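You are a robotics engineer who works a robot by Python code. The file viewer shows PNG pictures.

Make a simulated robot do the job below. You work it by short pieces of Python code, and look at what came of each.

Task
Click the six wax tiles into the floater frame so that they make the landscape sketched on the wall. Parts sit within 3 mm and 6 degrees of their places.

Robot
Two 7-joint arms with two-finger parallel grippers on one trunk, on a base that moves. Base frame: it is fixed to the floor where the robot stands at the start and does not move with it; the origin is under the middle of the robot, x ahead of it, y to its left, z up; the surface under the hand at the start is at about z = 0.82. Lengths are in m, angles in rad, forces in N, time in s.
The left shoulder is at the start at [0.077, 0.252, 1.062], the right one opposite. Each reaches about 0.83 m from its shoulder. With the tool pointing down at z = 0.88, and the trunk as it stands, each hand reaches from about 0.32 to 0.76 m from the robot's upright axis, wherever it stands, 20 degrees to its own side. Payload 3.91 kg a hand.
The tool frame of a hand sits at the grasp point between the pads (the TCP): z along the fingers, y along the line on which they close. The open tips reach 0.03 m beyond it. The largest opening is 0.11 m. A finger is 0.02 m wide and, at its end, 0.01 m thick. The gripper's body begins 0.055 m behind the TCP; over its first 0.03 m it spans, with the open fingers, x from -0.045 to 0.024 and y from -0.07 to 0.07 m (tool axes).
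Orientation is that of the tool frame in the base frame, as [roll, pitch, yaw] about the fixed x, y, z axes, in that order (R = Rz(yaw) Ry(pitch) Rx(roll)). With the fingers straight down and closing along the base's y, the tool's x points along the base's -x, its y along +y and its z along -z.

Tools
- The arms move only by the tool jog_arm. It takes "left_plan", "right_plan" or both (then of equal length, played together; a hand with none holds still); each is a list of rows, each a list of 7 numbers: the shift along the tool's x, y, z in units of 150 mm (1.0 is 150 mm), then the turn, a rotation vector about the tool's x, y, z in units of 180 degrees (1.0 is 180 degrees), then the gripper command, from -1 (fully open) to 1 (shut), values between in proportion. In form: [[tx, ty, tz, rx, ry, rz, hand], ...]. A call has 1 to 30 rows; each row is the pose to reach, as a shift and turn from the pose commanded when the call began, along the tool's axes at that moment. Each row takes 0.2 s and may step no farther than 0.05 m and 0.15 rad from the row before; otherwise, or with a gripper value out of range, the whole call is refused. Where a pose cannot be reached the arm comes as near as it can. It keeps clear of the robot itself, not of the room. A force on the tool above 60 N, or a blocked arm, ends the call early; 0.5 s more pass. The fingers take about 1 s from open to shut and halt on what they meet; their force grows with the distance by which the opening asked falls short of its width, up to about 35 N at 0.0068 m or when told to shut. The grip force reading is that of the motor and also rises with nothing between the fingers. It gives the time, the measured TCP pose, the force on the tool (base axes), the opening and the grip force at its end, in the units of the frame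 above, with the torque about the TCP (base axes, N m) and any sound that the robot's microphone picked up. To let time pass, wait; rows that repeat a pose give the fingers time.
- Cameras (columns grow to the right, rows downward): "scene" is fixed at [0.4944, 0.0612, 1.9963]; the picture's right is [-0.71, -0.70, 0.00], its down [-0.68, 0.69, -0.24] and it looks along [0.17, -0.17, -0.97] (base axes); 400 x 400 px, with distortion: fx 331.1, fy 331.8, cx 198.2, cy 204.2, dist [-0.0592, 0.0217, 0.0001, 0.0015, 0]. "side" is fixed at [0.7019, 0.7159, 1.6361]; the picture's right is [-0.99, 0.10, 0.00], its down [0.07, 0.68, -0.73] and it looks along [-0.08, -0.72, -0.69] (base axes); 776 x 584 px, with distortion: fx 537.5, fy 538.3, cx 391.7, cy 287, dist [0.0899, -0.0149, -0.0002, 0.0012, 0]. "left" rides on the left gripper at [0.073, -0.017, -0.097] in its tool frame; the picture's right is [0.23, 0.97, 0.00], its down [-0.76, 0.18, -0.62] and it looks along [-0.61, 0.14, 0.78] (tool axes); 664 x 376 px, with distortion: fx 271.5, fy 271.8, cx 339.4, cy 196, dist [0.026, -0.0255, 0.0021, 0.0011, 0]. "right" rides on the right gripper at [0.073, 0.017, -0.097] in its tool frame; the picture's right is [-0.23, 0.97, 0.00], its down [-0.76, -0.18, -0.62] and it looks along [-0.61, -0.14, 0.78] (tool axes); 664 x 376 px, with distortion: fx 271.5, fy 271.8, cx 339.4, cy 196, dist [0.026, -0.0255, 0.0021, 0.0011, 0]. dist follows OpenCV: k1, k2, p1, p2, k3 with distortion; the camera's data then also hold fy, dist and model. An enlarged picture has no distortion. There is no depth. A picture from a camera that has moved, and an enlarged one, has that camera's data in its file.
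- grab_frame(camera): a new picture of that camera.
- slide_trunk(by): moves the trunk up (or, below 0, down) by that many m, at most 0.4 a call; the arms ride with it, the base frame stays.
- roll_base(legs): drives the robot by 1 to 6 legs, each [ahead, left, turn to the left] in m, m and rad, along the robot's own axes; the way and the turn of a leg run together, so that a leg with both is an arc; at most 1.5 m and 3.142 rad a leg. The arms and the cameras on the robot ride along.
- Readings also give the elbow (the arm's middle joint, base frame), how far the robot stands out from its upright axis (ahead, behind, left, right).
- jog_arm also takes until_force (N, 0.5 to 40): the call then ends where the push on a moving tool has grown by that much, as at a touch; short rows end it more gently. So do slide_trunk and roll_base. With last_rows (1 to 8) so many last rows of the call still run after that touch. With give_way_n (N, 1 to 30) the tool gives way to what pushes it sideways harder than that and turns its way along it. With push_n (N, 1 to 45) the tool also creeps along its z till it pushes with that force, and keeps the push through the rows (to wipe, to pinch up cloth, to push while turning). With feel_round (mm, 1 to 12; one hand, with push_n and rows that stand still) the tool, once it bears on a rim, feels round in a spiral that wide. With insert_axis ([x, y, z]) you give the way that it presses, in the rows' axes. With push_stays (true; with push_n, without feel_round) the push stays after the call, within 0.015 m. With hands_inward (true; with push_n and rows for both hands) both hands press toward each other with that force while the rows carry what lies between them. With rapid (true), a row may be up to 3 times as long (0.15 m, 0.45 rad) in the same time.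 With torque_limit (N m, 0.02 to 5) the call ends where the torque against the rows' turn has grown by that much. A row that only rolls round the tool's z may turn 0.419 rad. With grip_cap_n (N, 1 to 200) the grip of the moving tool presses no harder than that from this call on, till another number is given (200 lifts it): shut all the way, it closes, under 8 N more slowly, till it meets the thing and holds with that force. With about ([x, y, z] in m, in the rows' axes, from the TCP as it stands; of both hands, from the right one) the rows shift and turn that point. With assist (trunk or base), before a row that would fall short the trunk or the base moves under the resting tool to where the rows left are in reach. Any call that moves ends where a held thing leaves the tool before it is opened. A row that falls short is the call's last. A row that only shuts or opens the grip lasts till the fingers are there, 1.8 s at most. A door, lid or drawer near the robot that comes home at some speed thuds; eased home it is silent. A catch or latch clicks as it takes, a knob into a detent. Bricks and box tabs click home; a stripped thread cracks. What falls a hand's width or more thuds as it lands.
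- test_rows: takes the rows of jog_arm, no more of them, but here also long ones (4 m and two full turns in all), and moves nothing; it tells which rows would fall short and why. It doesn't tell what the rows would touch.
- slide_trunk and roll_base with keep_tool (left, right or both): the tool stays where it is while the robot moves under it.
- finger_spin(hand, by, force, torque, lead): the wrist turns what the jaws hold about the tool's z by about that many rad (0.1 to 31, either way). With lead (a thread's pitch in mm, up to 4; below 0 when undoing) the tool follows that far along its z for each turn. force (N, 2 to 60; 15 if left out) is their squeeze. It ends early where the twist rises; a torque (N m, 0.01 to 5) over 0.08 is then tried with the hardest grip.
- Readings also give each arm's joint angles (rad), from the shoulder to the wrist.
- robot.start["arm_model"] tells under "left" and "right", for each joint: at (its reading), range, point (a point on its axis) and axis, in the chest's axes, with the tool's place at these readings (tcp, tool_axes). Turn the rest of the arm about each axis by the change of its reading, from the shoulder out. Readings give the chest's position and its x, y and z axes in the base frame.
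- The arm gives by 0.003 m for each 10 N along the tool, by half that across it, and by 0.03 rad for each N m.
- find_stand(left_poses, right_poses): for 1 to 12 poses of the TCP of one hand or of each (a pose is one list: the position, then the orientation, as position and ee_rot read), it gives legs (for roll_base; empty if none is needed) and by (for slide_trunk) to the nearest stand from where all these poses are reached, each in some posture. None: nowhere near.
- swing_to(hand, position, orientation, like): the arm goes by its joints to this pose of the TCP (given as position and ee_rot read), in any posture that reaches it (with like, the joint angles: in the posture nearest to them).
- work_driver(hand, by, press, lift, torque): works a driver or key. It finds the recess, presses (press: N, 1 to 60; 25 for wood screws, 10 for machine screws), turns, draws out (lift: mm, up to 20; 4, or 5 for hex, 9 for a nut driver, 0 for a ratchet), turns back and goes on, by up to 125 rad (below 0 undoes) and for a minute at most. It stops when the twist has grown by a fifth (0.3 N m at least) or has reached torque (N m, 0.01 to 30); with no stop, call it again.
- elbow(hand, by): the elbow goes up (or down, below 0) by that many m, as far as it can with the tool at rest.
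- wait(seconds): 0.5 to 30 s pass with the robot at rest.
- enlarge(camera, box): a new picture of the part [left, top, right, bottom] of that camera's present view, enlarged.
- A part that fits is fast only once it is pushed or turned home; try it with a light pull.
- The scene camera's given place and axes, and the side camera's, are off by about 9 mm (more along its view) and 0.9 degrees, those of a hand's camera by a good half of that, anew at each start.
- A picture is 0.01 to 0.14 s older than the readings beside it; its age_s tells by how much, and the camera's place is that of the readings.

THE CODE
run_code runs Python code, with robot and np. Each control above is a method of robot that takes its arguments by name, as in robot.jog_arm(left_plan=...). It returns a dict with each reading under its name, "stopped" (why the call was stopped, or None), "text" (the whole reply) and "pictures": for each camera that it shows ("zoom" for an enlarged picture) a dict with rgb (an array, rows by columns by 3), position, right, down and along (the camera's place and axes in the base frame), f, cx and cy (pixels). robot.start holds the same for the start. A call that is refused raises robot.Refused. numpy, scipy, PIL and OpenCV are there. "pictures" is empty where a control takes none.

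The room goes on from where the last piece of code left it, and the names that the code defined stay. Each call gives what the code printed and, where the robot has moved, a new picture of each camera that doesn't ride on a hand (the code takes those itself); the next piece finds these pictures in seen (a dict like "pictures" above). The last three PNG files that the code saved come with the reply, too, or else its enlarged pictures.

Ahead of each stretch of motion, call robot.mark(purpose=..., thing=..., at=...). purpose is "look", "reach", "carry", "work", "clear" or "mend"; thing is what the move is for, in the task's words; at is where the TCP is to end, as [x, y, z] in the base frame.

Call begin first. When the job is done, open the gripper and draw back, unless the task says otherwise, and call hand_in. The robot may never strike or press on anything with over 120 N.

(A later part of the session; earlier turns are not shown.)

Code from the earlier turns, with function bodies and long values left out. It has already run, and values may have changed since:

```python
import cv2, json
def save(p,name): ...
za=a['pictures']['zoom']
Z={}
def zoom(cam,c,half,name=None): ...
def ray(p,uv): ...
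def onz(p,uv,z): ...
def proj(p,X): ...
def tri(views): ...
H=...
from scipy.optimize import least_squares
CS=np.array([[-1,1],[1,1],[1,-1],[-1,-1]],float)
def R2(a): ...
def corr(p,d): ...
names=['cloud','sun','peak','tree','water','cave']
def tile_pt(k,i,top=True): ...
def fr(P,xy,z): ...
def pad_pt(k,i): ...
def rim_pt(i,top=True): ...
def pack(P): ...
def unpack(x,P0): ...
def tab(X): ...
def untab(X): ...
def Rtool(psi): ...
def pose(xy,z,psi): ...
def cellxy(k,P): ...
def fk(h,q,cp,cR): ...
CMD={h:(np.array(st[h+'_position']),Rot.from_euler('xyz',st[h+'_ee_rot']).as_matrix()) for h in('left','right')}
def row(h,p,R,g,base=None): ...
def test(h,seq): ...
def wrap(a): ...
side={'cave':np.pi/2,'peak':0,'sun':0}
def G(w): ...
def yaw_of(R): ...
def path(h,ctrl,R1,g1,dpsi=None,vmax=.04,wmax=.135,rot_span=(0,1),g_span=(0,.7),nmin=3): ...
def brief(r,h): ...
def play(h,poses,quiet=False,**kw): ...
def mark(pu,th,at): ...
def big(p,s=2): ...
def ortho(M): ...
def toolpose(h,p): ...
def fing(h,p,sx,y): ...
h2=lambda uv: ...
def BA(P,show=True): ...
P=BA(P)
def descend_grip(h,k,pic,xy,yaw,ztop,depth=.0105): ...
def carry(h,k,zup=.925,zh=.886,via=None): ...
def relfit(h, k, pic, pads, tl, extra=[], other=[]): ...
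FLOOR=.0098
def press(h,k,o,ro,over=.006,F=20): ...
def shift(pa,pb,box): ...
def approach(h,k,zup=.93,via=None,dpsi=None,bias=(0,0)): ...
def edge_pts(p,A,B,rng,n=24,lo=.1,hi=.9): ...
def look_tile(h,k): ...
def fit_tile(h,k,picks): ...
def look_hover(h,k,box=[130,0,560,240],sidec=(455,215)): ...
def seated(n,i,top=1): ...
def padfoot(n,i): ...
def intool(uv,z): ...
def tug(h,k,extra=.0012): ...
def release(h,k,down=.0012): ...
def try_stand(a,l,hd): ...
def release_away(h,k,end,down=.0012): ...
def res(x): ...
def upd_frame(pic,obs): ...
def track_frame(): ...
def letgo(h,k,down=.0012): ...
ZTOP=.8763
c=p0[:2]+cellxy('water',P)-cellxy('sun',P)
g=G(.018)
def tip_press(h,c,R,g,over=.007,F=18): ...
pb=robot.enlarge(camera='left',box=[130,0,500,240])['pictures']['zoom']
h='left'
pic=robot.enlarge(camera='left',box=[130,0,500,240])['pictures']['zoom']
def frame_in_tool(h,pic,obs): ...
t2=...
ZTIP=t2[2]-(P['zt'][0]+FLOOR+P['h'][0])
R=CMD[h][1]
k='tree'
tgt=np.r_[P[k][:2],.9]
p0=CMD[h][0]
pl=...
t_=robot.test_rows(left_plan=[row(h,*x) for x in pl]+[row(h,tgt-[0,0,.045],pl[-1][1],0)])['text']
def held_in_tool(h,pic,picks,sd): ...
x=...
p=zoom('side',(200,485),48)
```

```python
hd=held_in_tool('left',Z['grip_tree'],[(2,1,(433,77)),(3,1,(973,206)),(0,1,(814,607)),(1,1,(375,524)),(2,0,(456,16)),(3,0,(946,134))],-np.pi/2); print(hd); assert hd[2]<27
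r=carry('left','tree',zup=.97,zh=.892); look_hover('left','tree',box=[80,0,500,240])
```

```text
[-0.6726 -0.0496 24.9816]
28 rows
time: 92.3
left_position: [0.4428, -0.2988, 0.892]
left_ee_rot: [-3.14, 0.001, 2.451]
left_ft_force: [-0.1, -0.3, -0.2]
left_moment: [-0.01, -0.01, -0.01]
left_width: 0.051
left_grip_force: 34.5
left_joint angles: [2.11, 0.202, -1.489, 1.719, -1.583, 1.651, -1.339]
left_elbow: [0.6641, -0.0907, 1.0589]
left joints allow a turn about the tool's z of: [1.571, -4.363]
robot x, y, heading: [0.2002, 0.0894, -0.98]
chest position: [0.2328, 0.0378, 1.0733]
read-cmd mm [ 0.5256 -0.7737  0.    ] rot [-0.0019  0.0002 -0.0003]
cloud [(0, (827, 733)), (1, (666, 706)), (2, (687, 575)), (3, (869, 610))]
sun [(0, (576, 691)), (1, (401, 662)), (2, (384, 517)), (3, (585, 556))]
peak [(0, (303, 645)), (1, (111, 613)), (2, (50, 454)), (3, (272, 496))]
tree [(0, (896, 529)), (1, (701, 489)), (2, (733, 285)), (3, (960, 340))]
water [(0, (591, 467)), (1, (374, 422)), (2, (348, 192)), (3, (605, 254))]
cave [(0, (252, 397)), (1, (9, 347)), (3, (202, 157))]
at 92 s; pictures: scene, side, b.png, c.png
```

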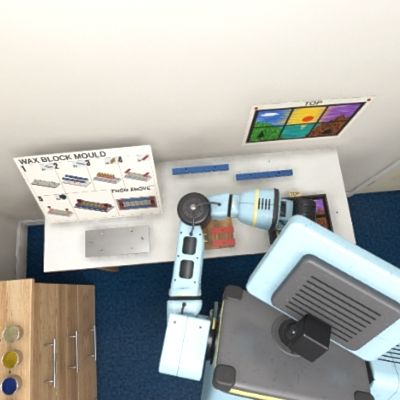

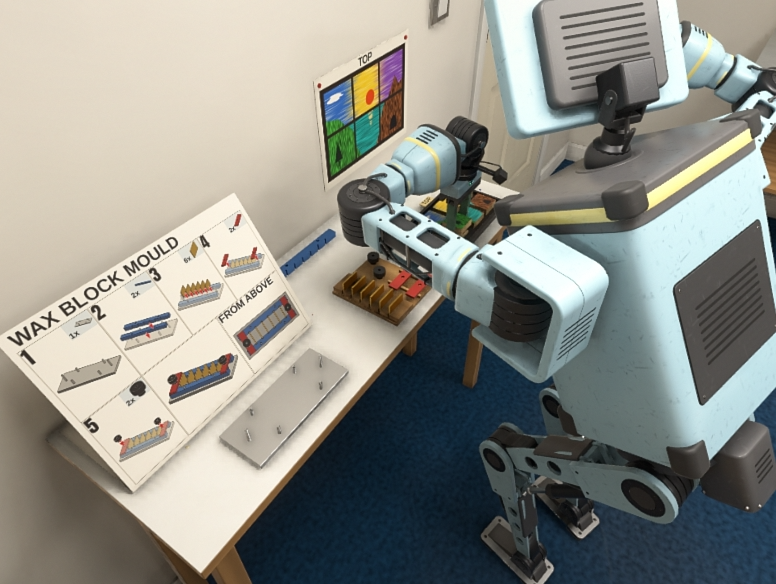

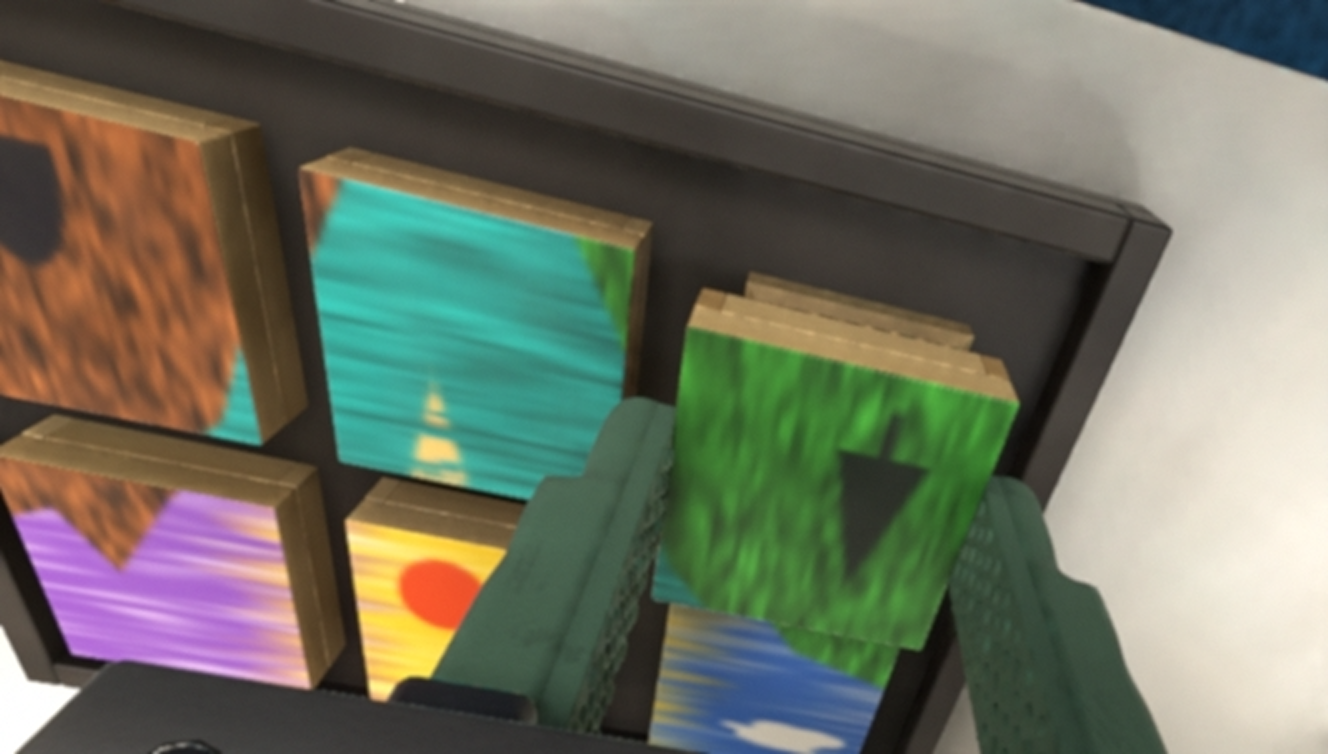

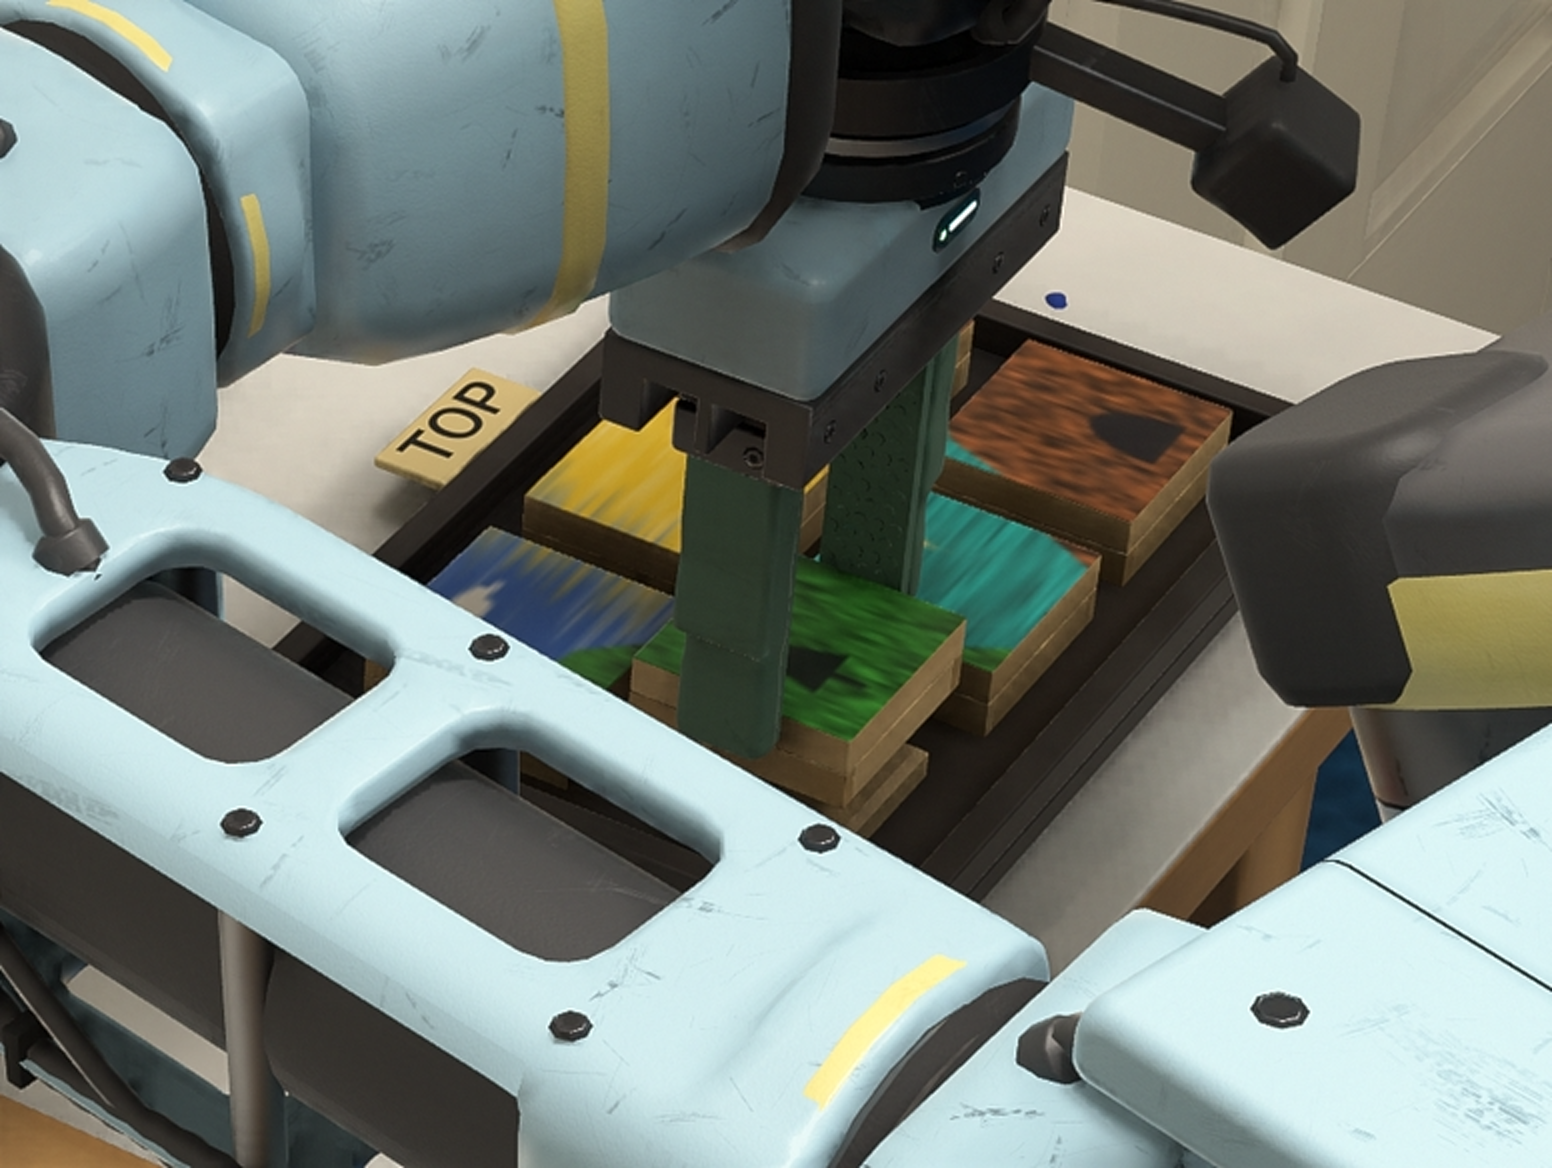

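```python
h='left'
pads=[('tree',2,(747,279)),('tree',3,(973,336))]
oth=[(seated('water',2),(300,167)),(seated('water',3),(635,252)),(seated('water',1),(339,462)),(seated('water',2,0),(350,147)),(seated('water',3,0),(653,222)),(seated('cave',3),(199,144)),(seated('cave',0),(260,446)),(seated('cave',3,0),(260,125)),(seated('cave',0,0),(306,407)),(seated('peak',3),(274,508)),(seated('peak',3,0),(317,467)),(seated('peak',2,0),(52,415)),(rim_pt(3)(P),(1172,231))]
tl=[(2,1,(687,325)),(3,1,(1019,403)),(0,1,(921,651)),(1,1,(652,599)),(2,0,(702,287)),(3,0,(1003,361))]
ex=[('side',Z['sdh_tree'],i,t_,uv) for i,t_,uv in [(0,1,(633,657)),(3,1,(848,741)),(2,1,(967,617)),(3,0,(842,808))]]
o,ro=relfit(h,'tree',Z['hov_tree'],pads,tl,other=oth); o2,ro2=relfit(h,'tree',Z['hov_tree'],pads,tl,ex,oth)
print(held_in_tool(h,Z['hov_tree'],tl,-np.pi/2))
assert np.linalg.norm((o-o2)[:2])<.001 and np.linalg.norm(o[:2])<.005
oo=(o+o2)/2; p0,R0=CMD[h]; R1=Rtool(yaw_of(R0)-(ro[2]+ro2[2])/2); xy=p0[:2]-oo[:2]; z1=p0[2]-(o2[2]-FLOOR-.0066); print('release z',z1); assert .876<z1<.880
pl=[(np.r_[p0[:2]-oo[:2]*.7,p0[2]-.004],R1,1.),(np.r_[xy,z1+.005],R1,1.),(np.r_[xy,z1+.002],R1,1.),(np.r_[xy,z1],R1,1.)]
mark('carry','wax tile (tree)',np.r_[xy,z1])
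r=play(h,pl,until_force=5)
p=robot.enlarge(camera='left',box=[80,0,500,240])['pictures']['zoom']; Z['set_tree']=p; save(big(p),'a.png')
if not r['stopped'] and abs(r['left_ft_force'][2])<2.5:
    mark('clear','wax tile (tree)',np.r_[xy,z1+.01])
    r=play(h,[(np.r_[xy,z1],R1,G(.0543)),(np.r_[xy,z1+.01],R1,G(.0543))])
p=robot.enlarge(camera='left',box=[80,0,500,240])['pictures']['zoom']; save(big(p),'b.png')
p=zoom('side',(455,215),52,'sd_tree1'); save(big(p),'c.png')
```

```text
rms 0.67 max 1.88 cam shift [-0.0009 -0.0031  0.0013] [0.0015 0.0046 0.0009] 
 tile bottom centre in cell frame mm [ 2.3324  1.7242 32.5227] rot [0.0001 0.0077 0.0013]
rms 0.87 max 2.06 cam shift [ 0.0004 -0.0026  0.0009] [ 0.0066 -0.0009 -0.0018] 
 tile bottom centre in cell frame mm [ 2.0568  2.4651 30.7178] rot [ 0.0042 -0.001  -0.0016]
[-0.1608 -0.0995 23.9746]
release z 0.8776821586275948
time: 93.6
left_position: [0.4432, -0.2943, 0.8778]
left_ee_rot: [-3.141, 0.001, 2.45]
left_ft_force: [-0.3, 0.1, -0.4]
left_moment: [0.02, -0.01, 0.03]
left_width: 0.051
left_grip_force: 34.7
left_joint angles: [2.087, 0.211, -1.506, 1.733, -1.606, 1.634, -1.333]
left_elbow: [0.6696, -0.0889, 1.0499]
left joints allow a turn about the tool's z of: [1.571, -4.363]
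robot x, y, heading: [0.2002, 0.0894, -0.98]
chest position: [0.2328, 0.0377, 1.0733]
read-cmd mm [1.1432 0.7003 0.1178] rot [-0.0011 -0.0004 -0.0014]
time: 94.4
left_position: [0.4414, -0.2958, 0.8876]
left_ee_rot: [-3.141, 0.002, 2.45]
left_ft_force: [-0.1, 0.0, -0.6]
left_moment: [0.02, -0.04, 0.02]
left_width: 0.0549
left_grip_force: 0.1
left_joint angles: [2.101, 0.209, -1.494, 1.735, -1.592, 1.646, -1.328]
left_elbow: [0.6681, -0.0903, 1.0556]
left joints allow a turn about the tool's z of: [1.571, -4.363]
robot x, y, heading: [0.2002, 0.0894, -0.98]
chest position: [0.2327, 0.0378, 1.0733]
read-cmd mm [-0.6568 -0.7997 -0.0822] rot [-0.0017 -0.0012 -0.0014]
at 94 s; pictures: scene, side, a.png, b.png, c.png
```

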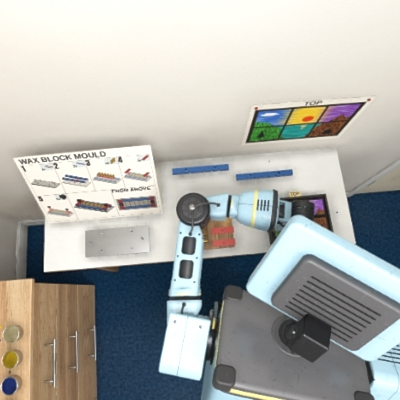

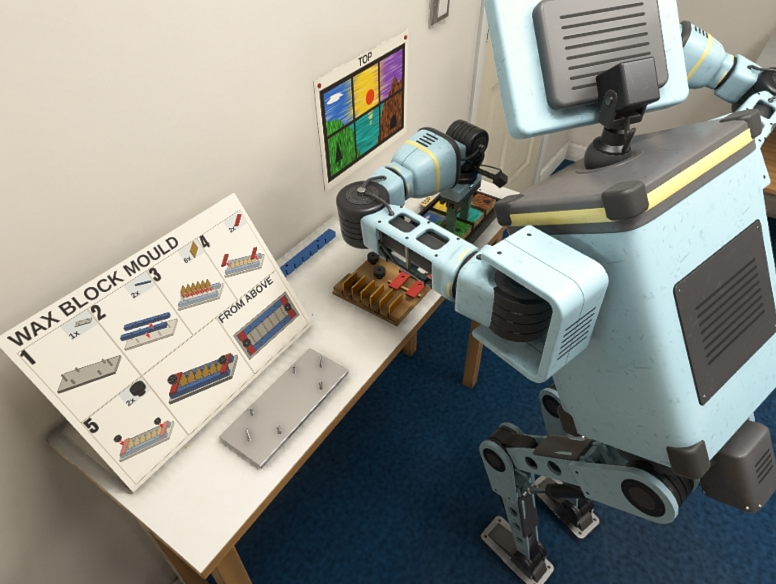

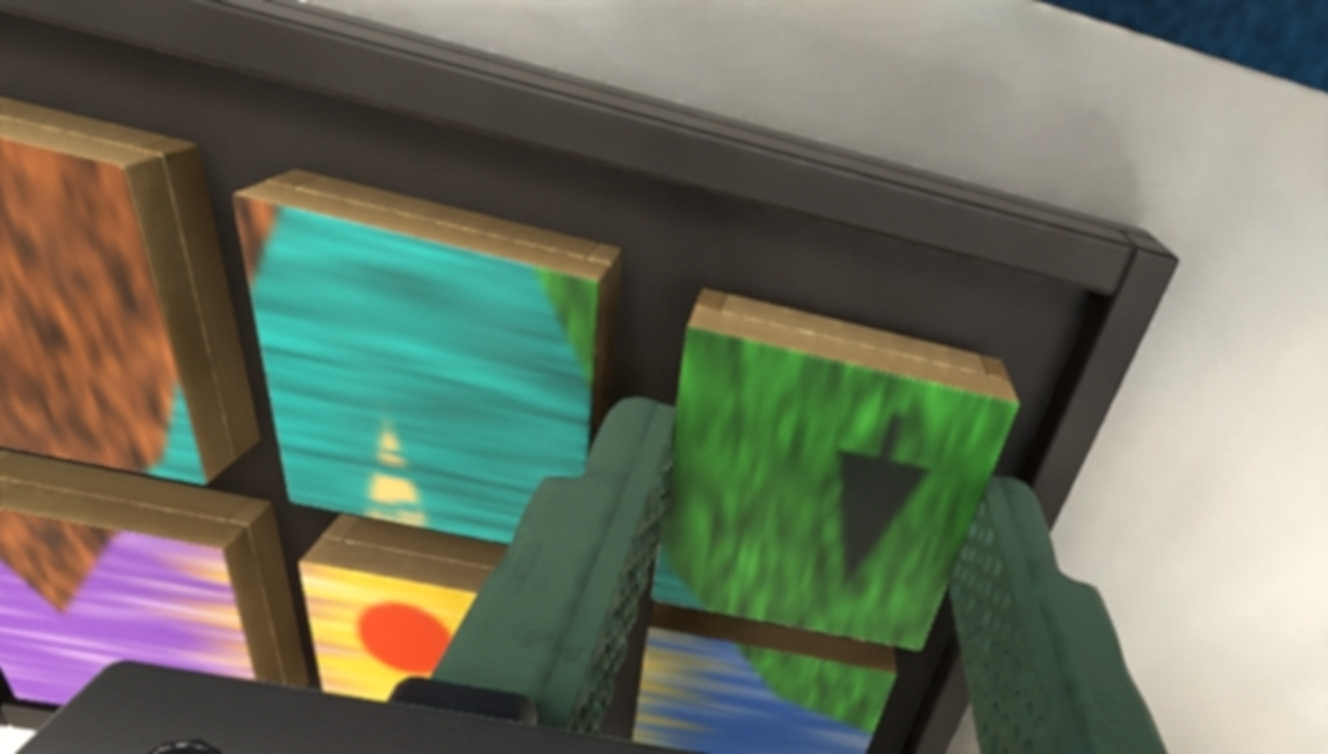

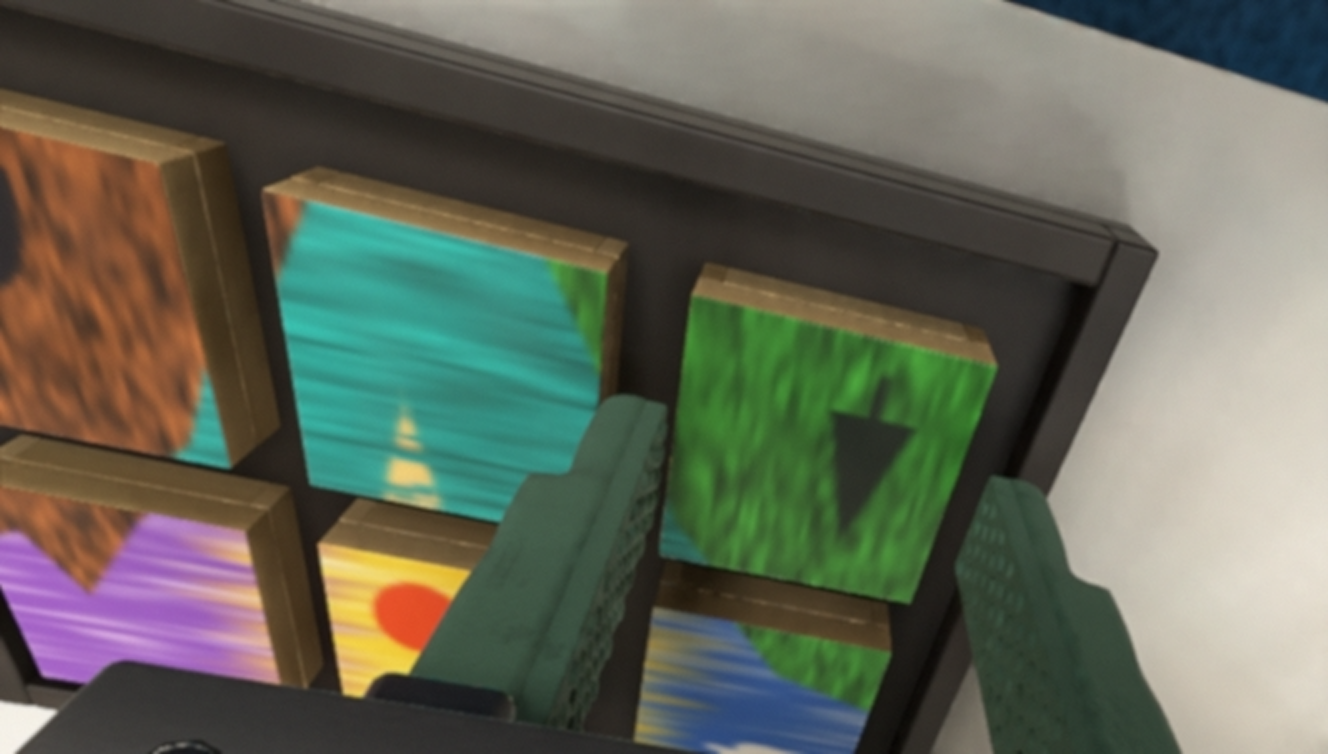

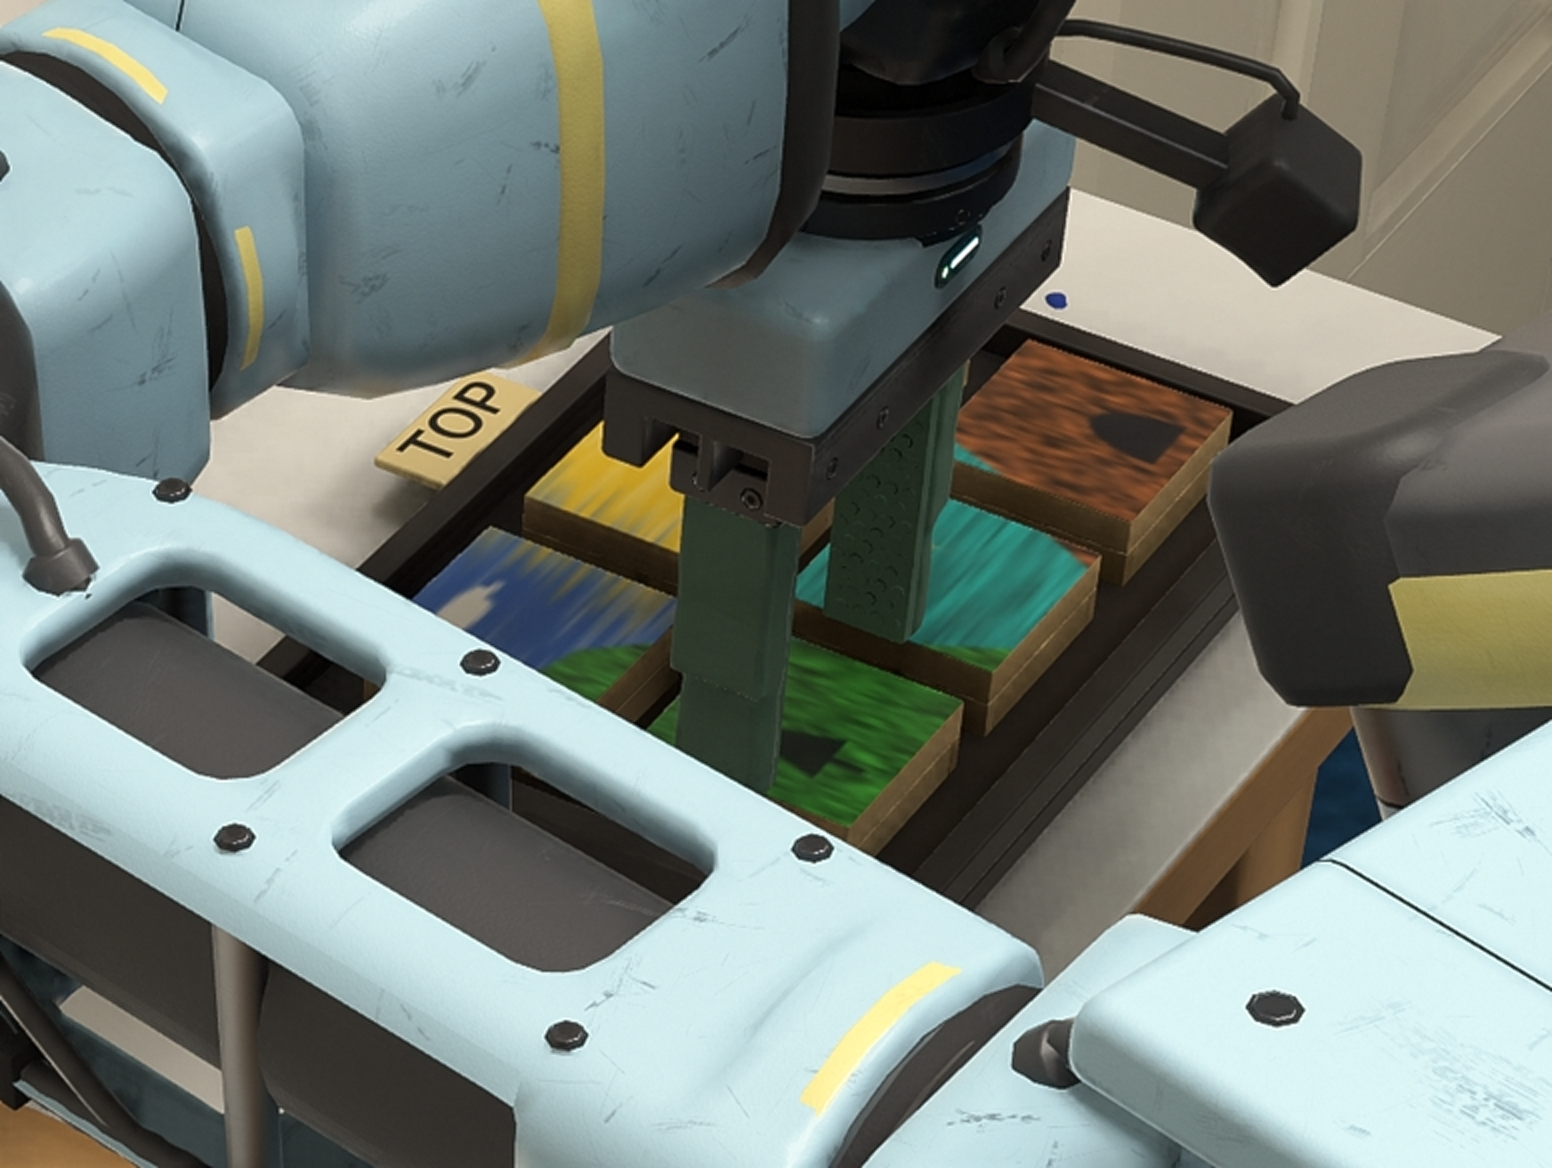

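```python
q=corr(Z['sd_tree1'],P['side']); print('tree BR px against seated',np.array((963,702))-(proj(q,seated('tree',2))[0]*2+.5))
h='left'; p0,R=CMD[h]; c=p0[:2]; g=G(.018); ZTOP=.878
zs=[p0[2]-.001,p0[2]-.003]+list(np.linspace(p0[2]-.003,ZTOP-.007,7)[1:])
mark('work','wax tile (tree) into the floater frame',np.r_[c,ZTOP])
r=play(h,[(np.r_[c,z],R,g) for z in zs],until_force=20)
p=robot.enlarge(camera='left',box=[80,0,500,240])['pictures']['zoom']; save(big(p),'b.png')
p=zoom('side',(455,215),52,'sd_tree2'); save(big(p),'c.png')
```

```text
tree BR px against seated [ 1.0172 -0.783 ]
time: 96.7
left_position: [0.4415, -0.2969, 0.878]
left_ee_rot: [-3.14, 0.003, 2.452]
left_ft_force: [1.5, 0.7, 14.6]
left_moment: [0.19, -0.04, 0.02]
left_width: 0.0176
left_grip_force: 0.1
left_joint angles: [2.086, 0.208, -1.506, 1.728, -1.609, 1.634, -1.335]
left_elbow: [0.6724, -0.0879, 1.0514]
left joints allow a turn about the tool's z of: [1.571, -4.363]
robot x, y, heading: [0.2002, 0.0895, -0.98]
chest position: [0.2329, 0.0387, 1.0745]
heard: snap
read-cmd mm [-0.5568 -1.8997  7.    ] rot [-0.0031 -0.0013  0.0006]
at 97 s; pictures: scene, side, b.png, c.png
```

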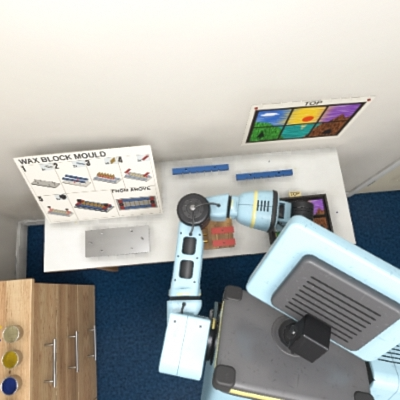

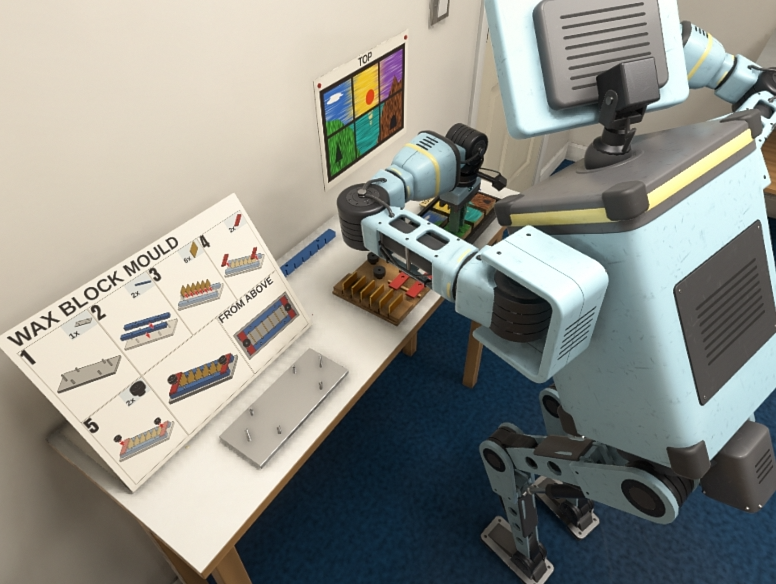

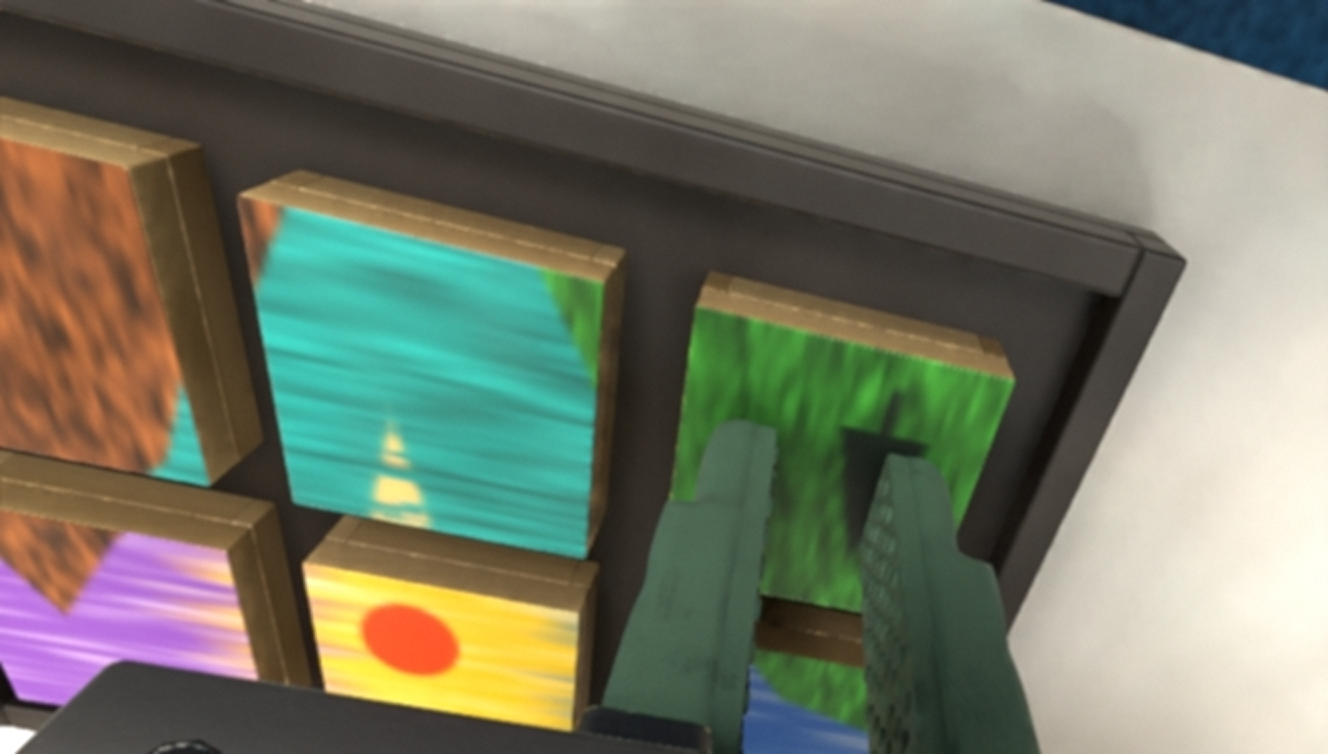

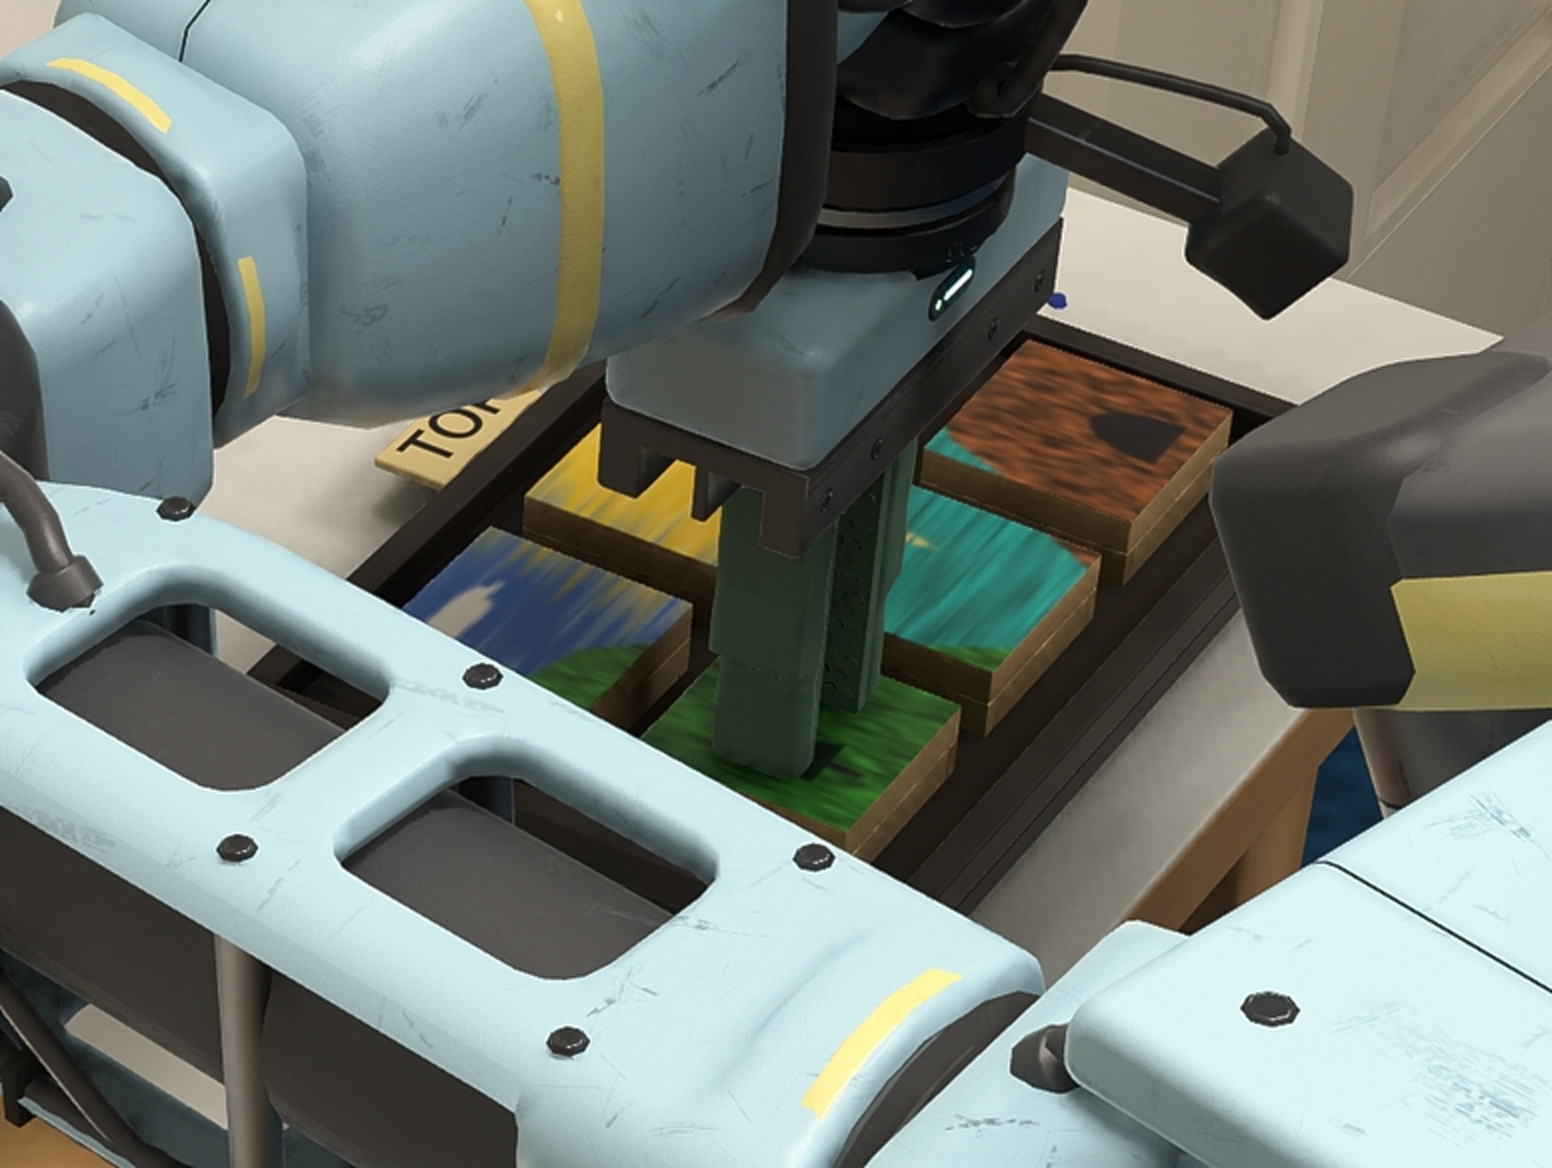

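```python
h='left'; p0,R=CMD[h]; end=untab([.52,.38,1.0])
pl=path(h,[np.r_[p0[:2],.93],np.r_[p0[:2],.99],end],R,-1.,g_span=(.25,.9))
t_=robot.test_rows(left_plan=[row(h,*x) for x in pl])['text']; print(len(pl),t_); assert t_.startswith('every')
mark('clear','floater frame',end)
r=play(h,pl)
p=zoom('side',(455,215),52,'sd_end'); im=big(p).copy(); q=corr(p,P['side'])
for n in names:
    for i in range(4): cv2.circle(im,tuple(int(round(v)) for v in proj(q,seated(n,i))[0]*2+.5),2,(255,255,255),-1)
save(im,'a.png')
for n,b in [('peak',(350,135,480,215)),('cave',(480,175,595,270)),('water',(410,255,540,320)),('sun',(280,205,410,275)),('cloud',(195,275,330,355)),('rim',(95,320,175,410))]: print(n,shift(Z['sd_five'],p,b))
print('cloud vs when pulled',shift(Z['sds_cloud'],p,(300,298,345,326)),'sun vs after its pull',shift(Z['sd_m3'],p,(335,205,410,255)))
# top view at tile height beside the sketch
u,v=np.meshgrid(np.linspace(-.12,.12,900),np.linspace(.105,-.087,720)); X=np.c_[(R2(P['F'][2])@np.stack([u.ravel(),v.ravel()])).T+P['F'][:2],np.full(u.size,P['zt'][0]+.027)]
m=proj(q,X).reshape(720,900,2).astype(np.float32)
save(np.vstack([cv2.warpPerspective(za['rgb'],H,(900,610)),cv2.remap(p['rgb'],m[...,0],m[...,1],cv2.INTER_CUBIC)]),'b.png')
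```

```text
14 every row is in reach
time: 99.8
left_position: [0.6409, -0.0446, 0.9989]
left_ee_rot: [-3.136, 0.002, 2.45]
left_ft_force: [0.6, 0.1, -1.0]
left_moment: [0.0, -0.01, 0.01]
left_width: 0.1099
left_grip_force: 0.1
left_joint angles: [2.258, 1.204, -1.23, 2.328, -1.215, 1.859, -1.669]
left_elbow: [0.7818, 0.2122, 1.0888]
left joints allow a turn about the tool's z of: [1.396, -4.712]
robot x, y, heading: [0.2002, 0.0894, -0.98]
chest position: [0.2339, 0.0382, 1.0733]
read-cmd mm [-1.5868  0.2411 -1.1   ] rot [-0.0056  0.002  -0.0014]
peak [0.0121 0.0158]
cave [0.04   0.0138]
water [ 0.1804 -0.1531]
sun [ 0.5363 -0.194 ]
cloud [-1.152   0.5954]
rim [16.2807 -2.9714]
cloud vs when pulled [ 0.4519 -0.9   ] sun vs after its pull [ 0.1484 -0.0304]
at 100 s; pictures: scene, side, a.png, b.png
```

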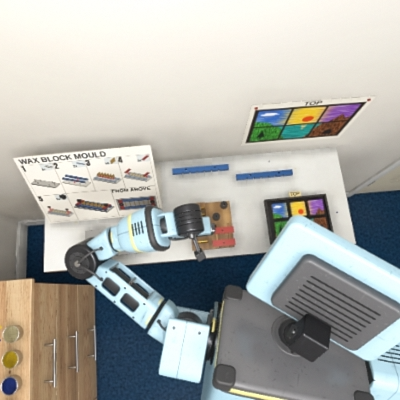

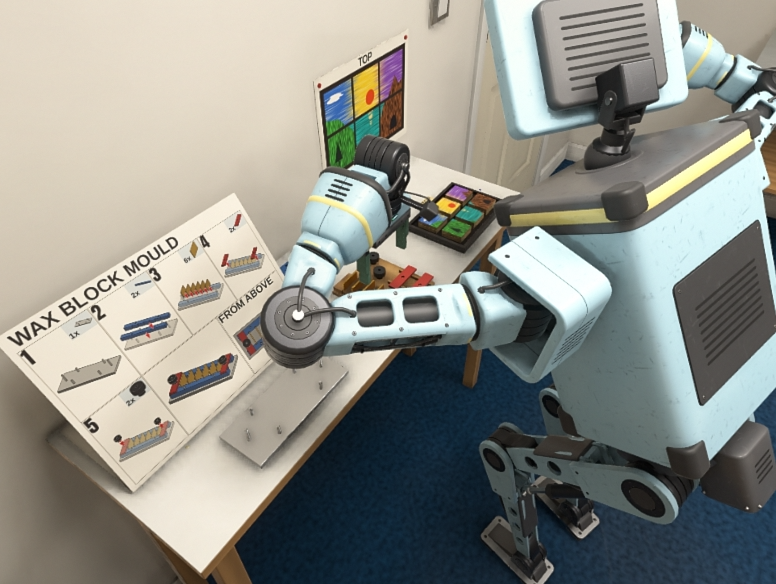

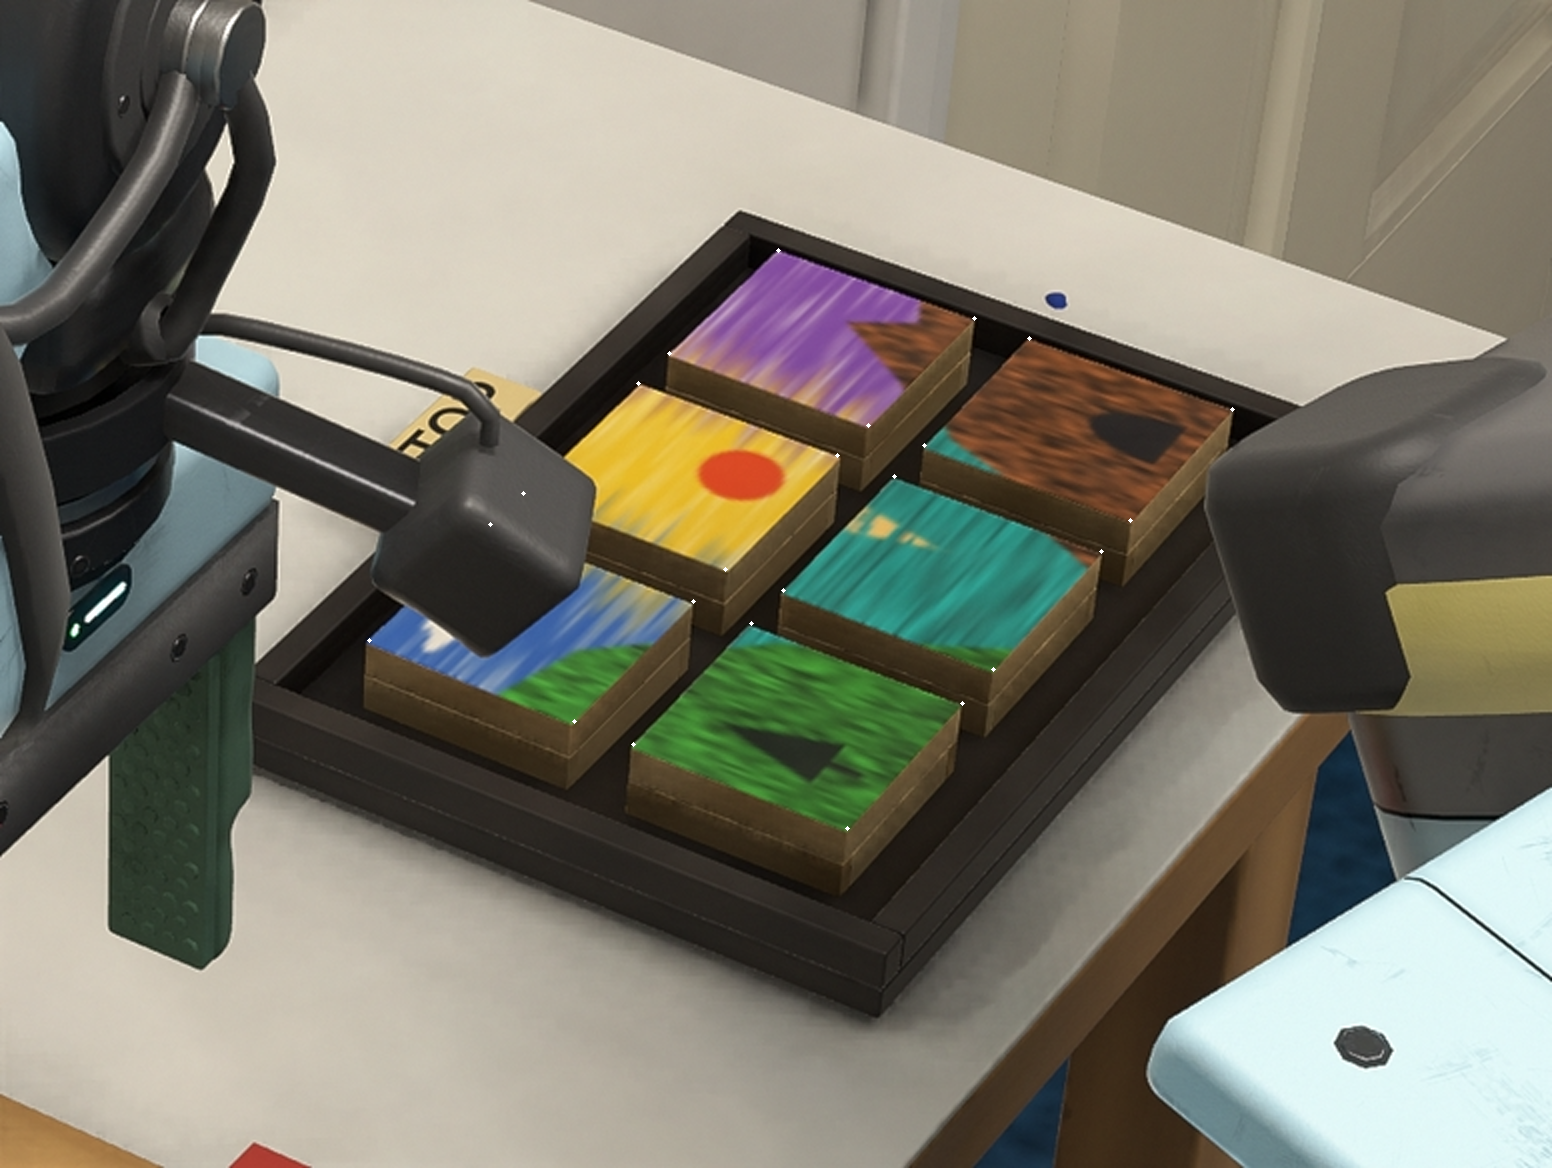

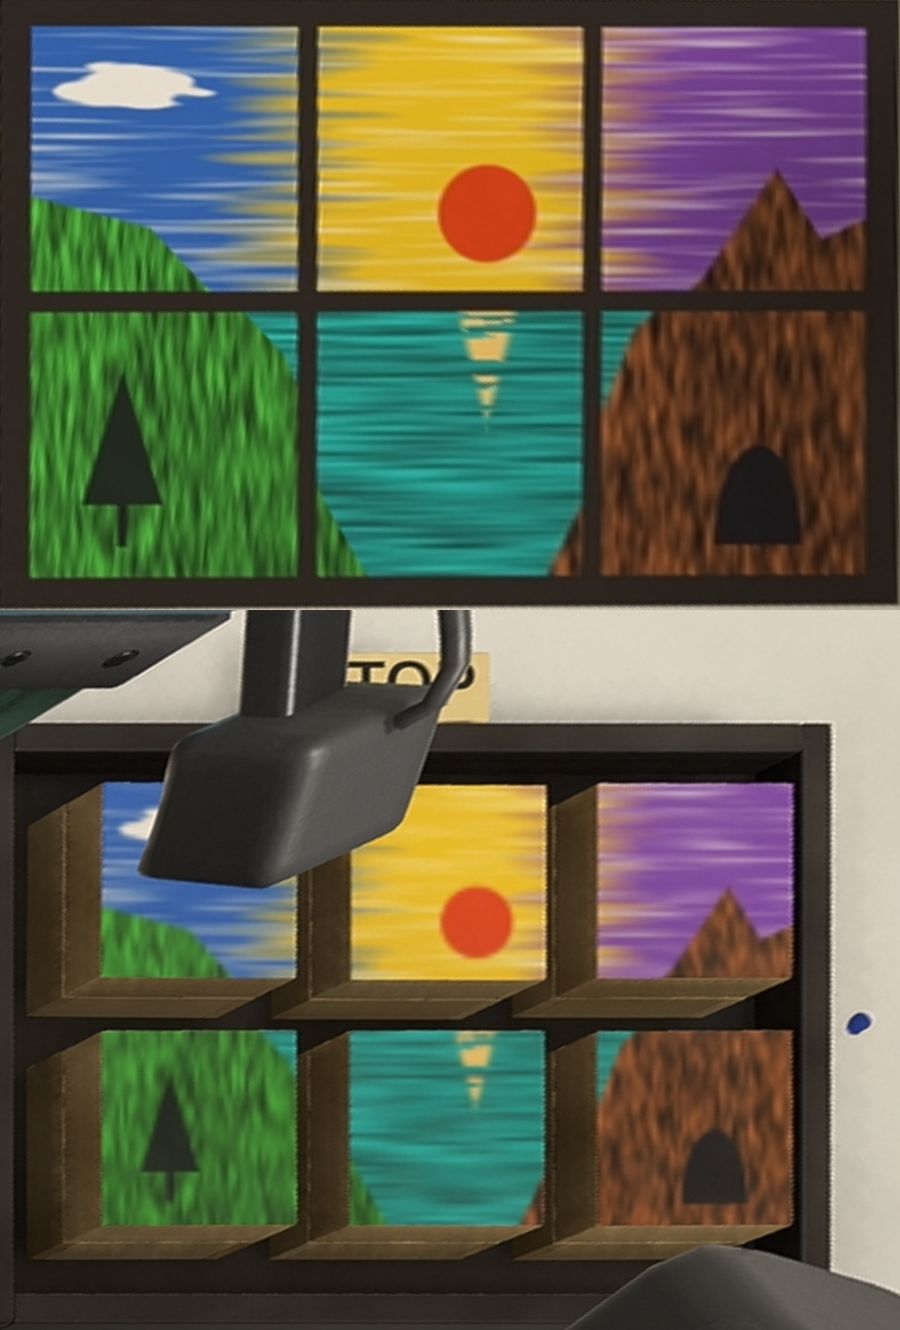

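Request:
hand_in()

```text
Handed in.
```

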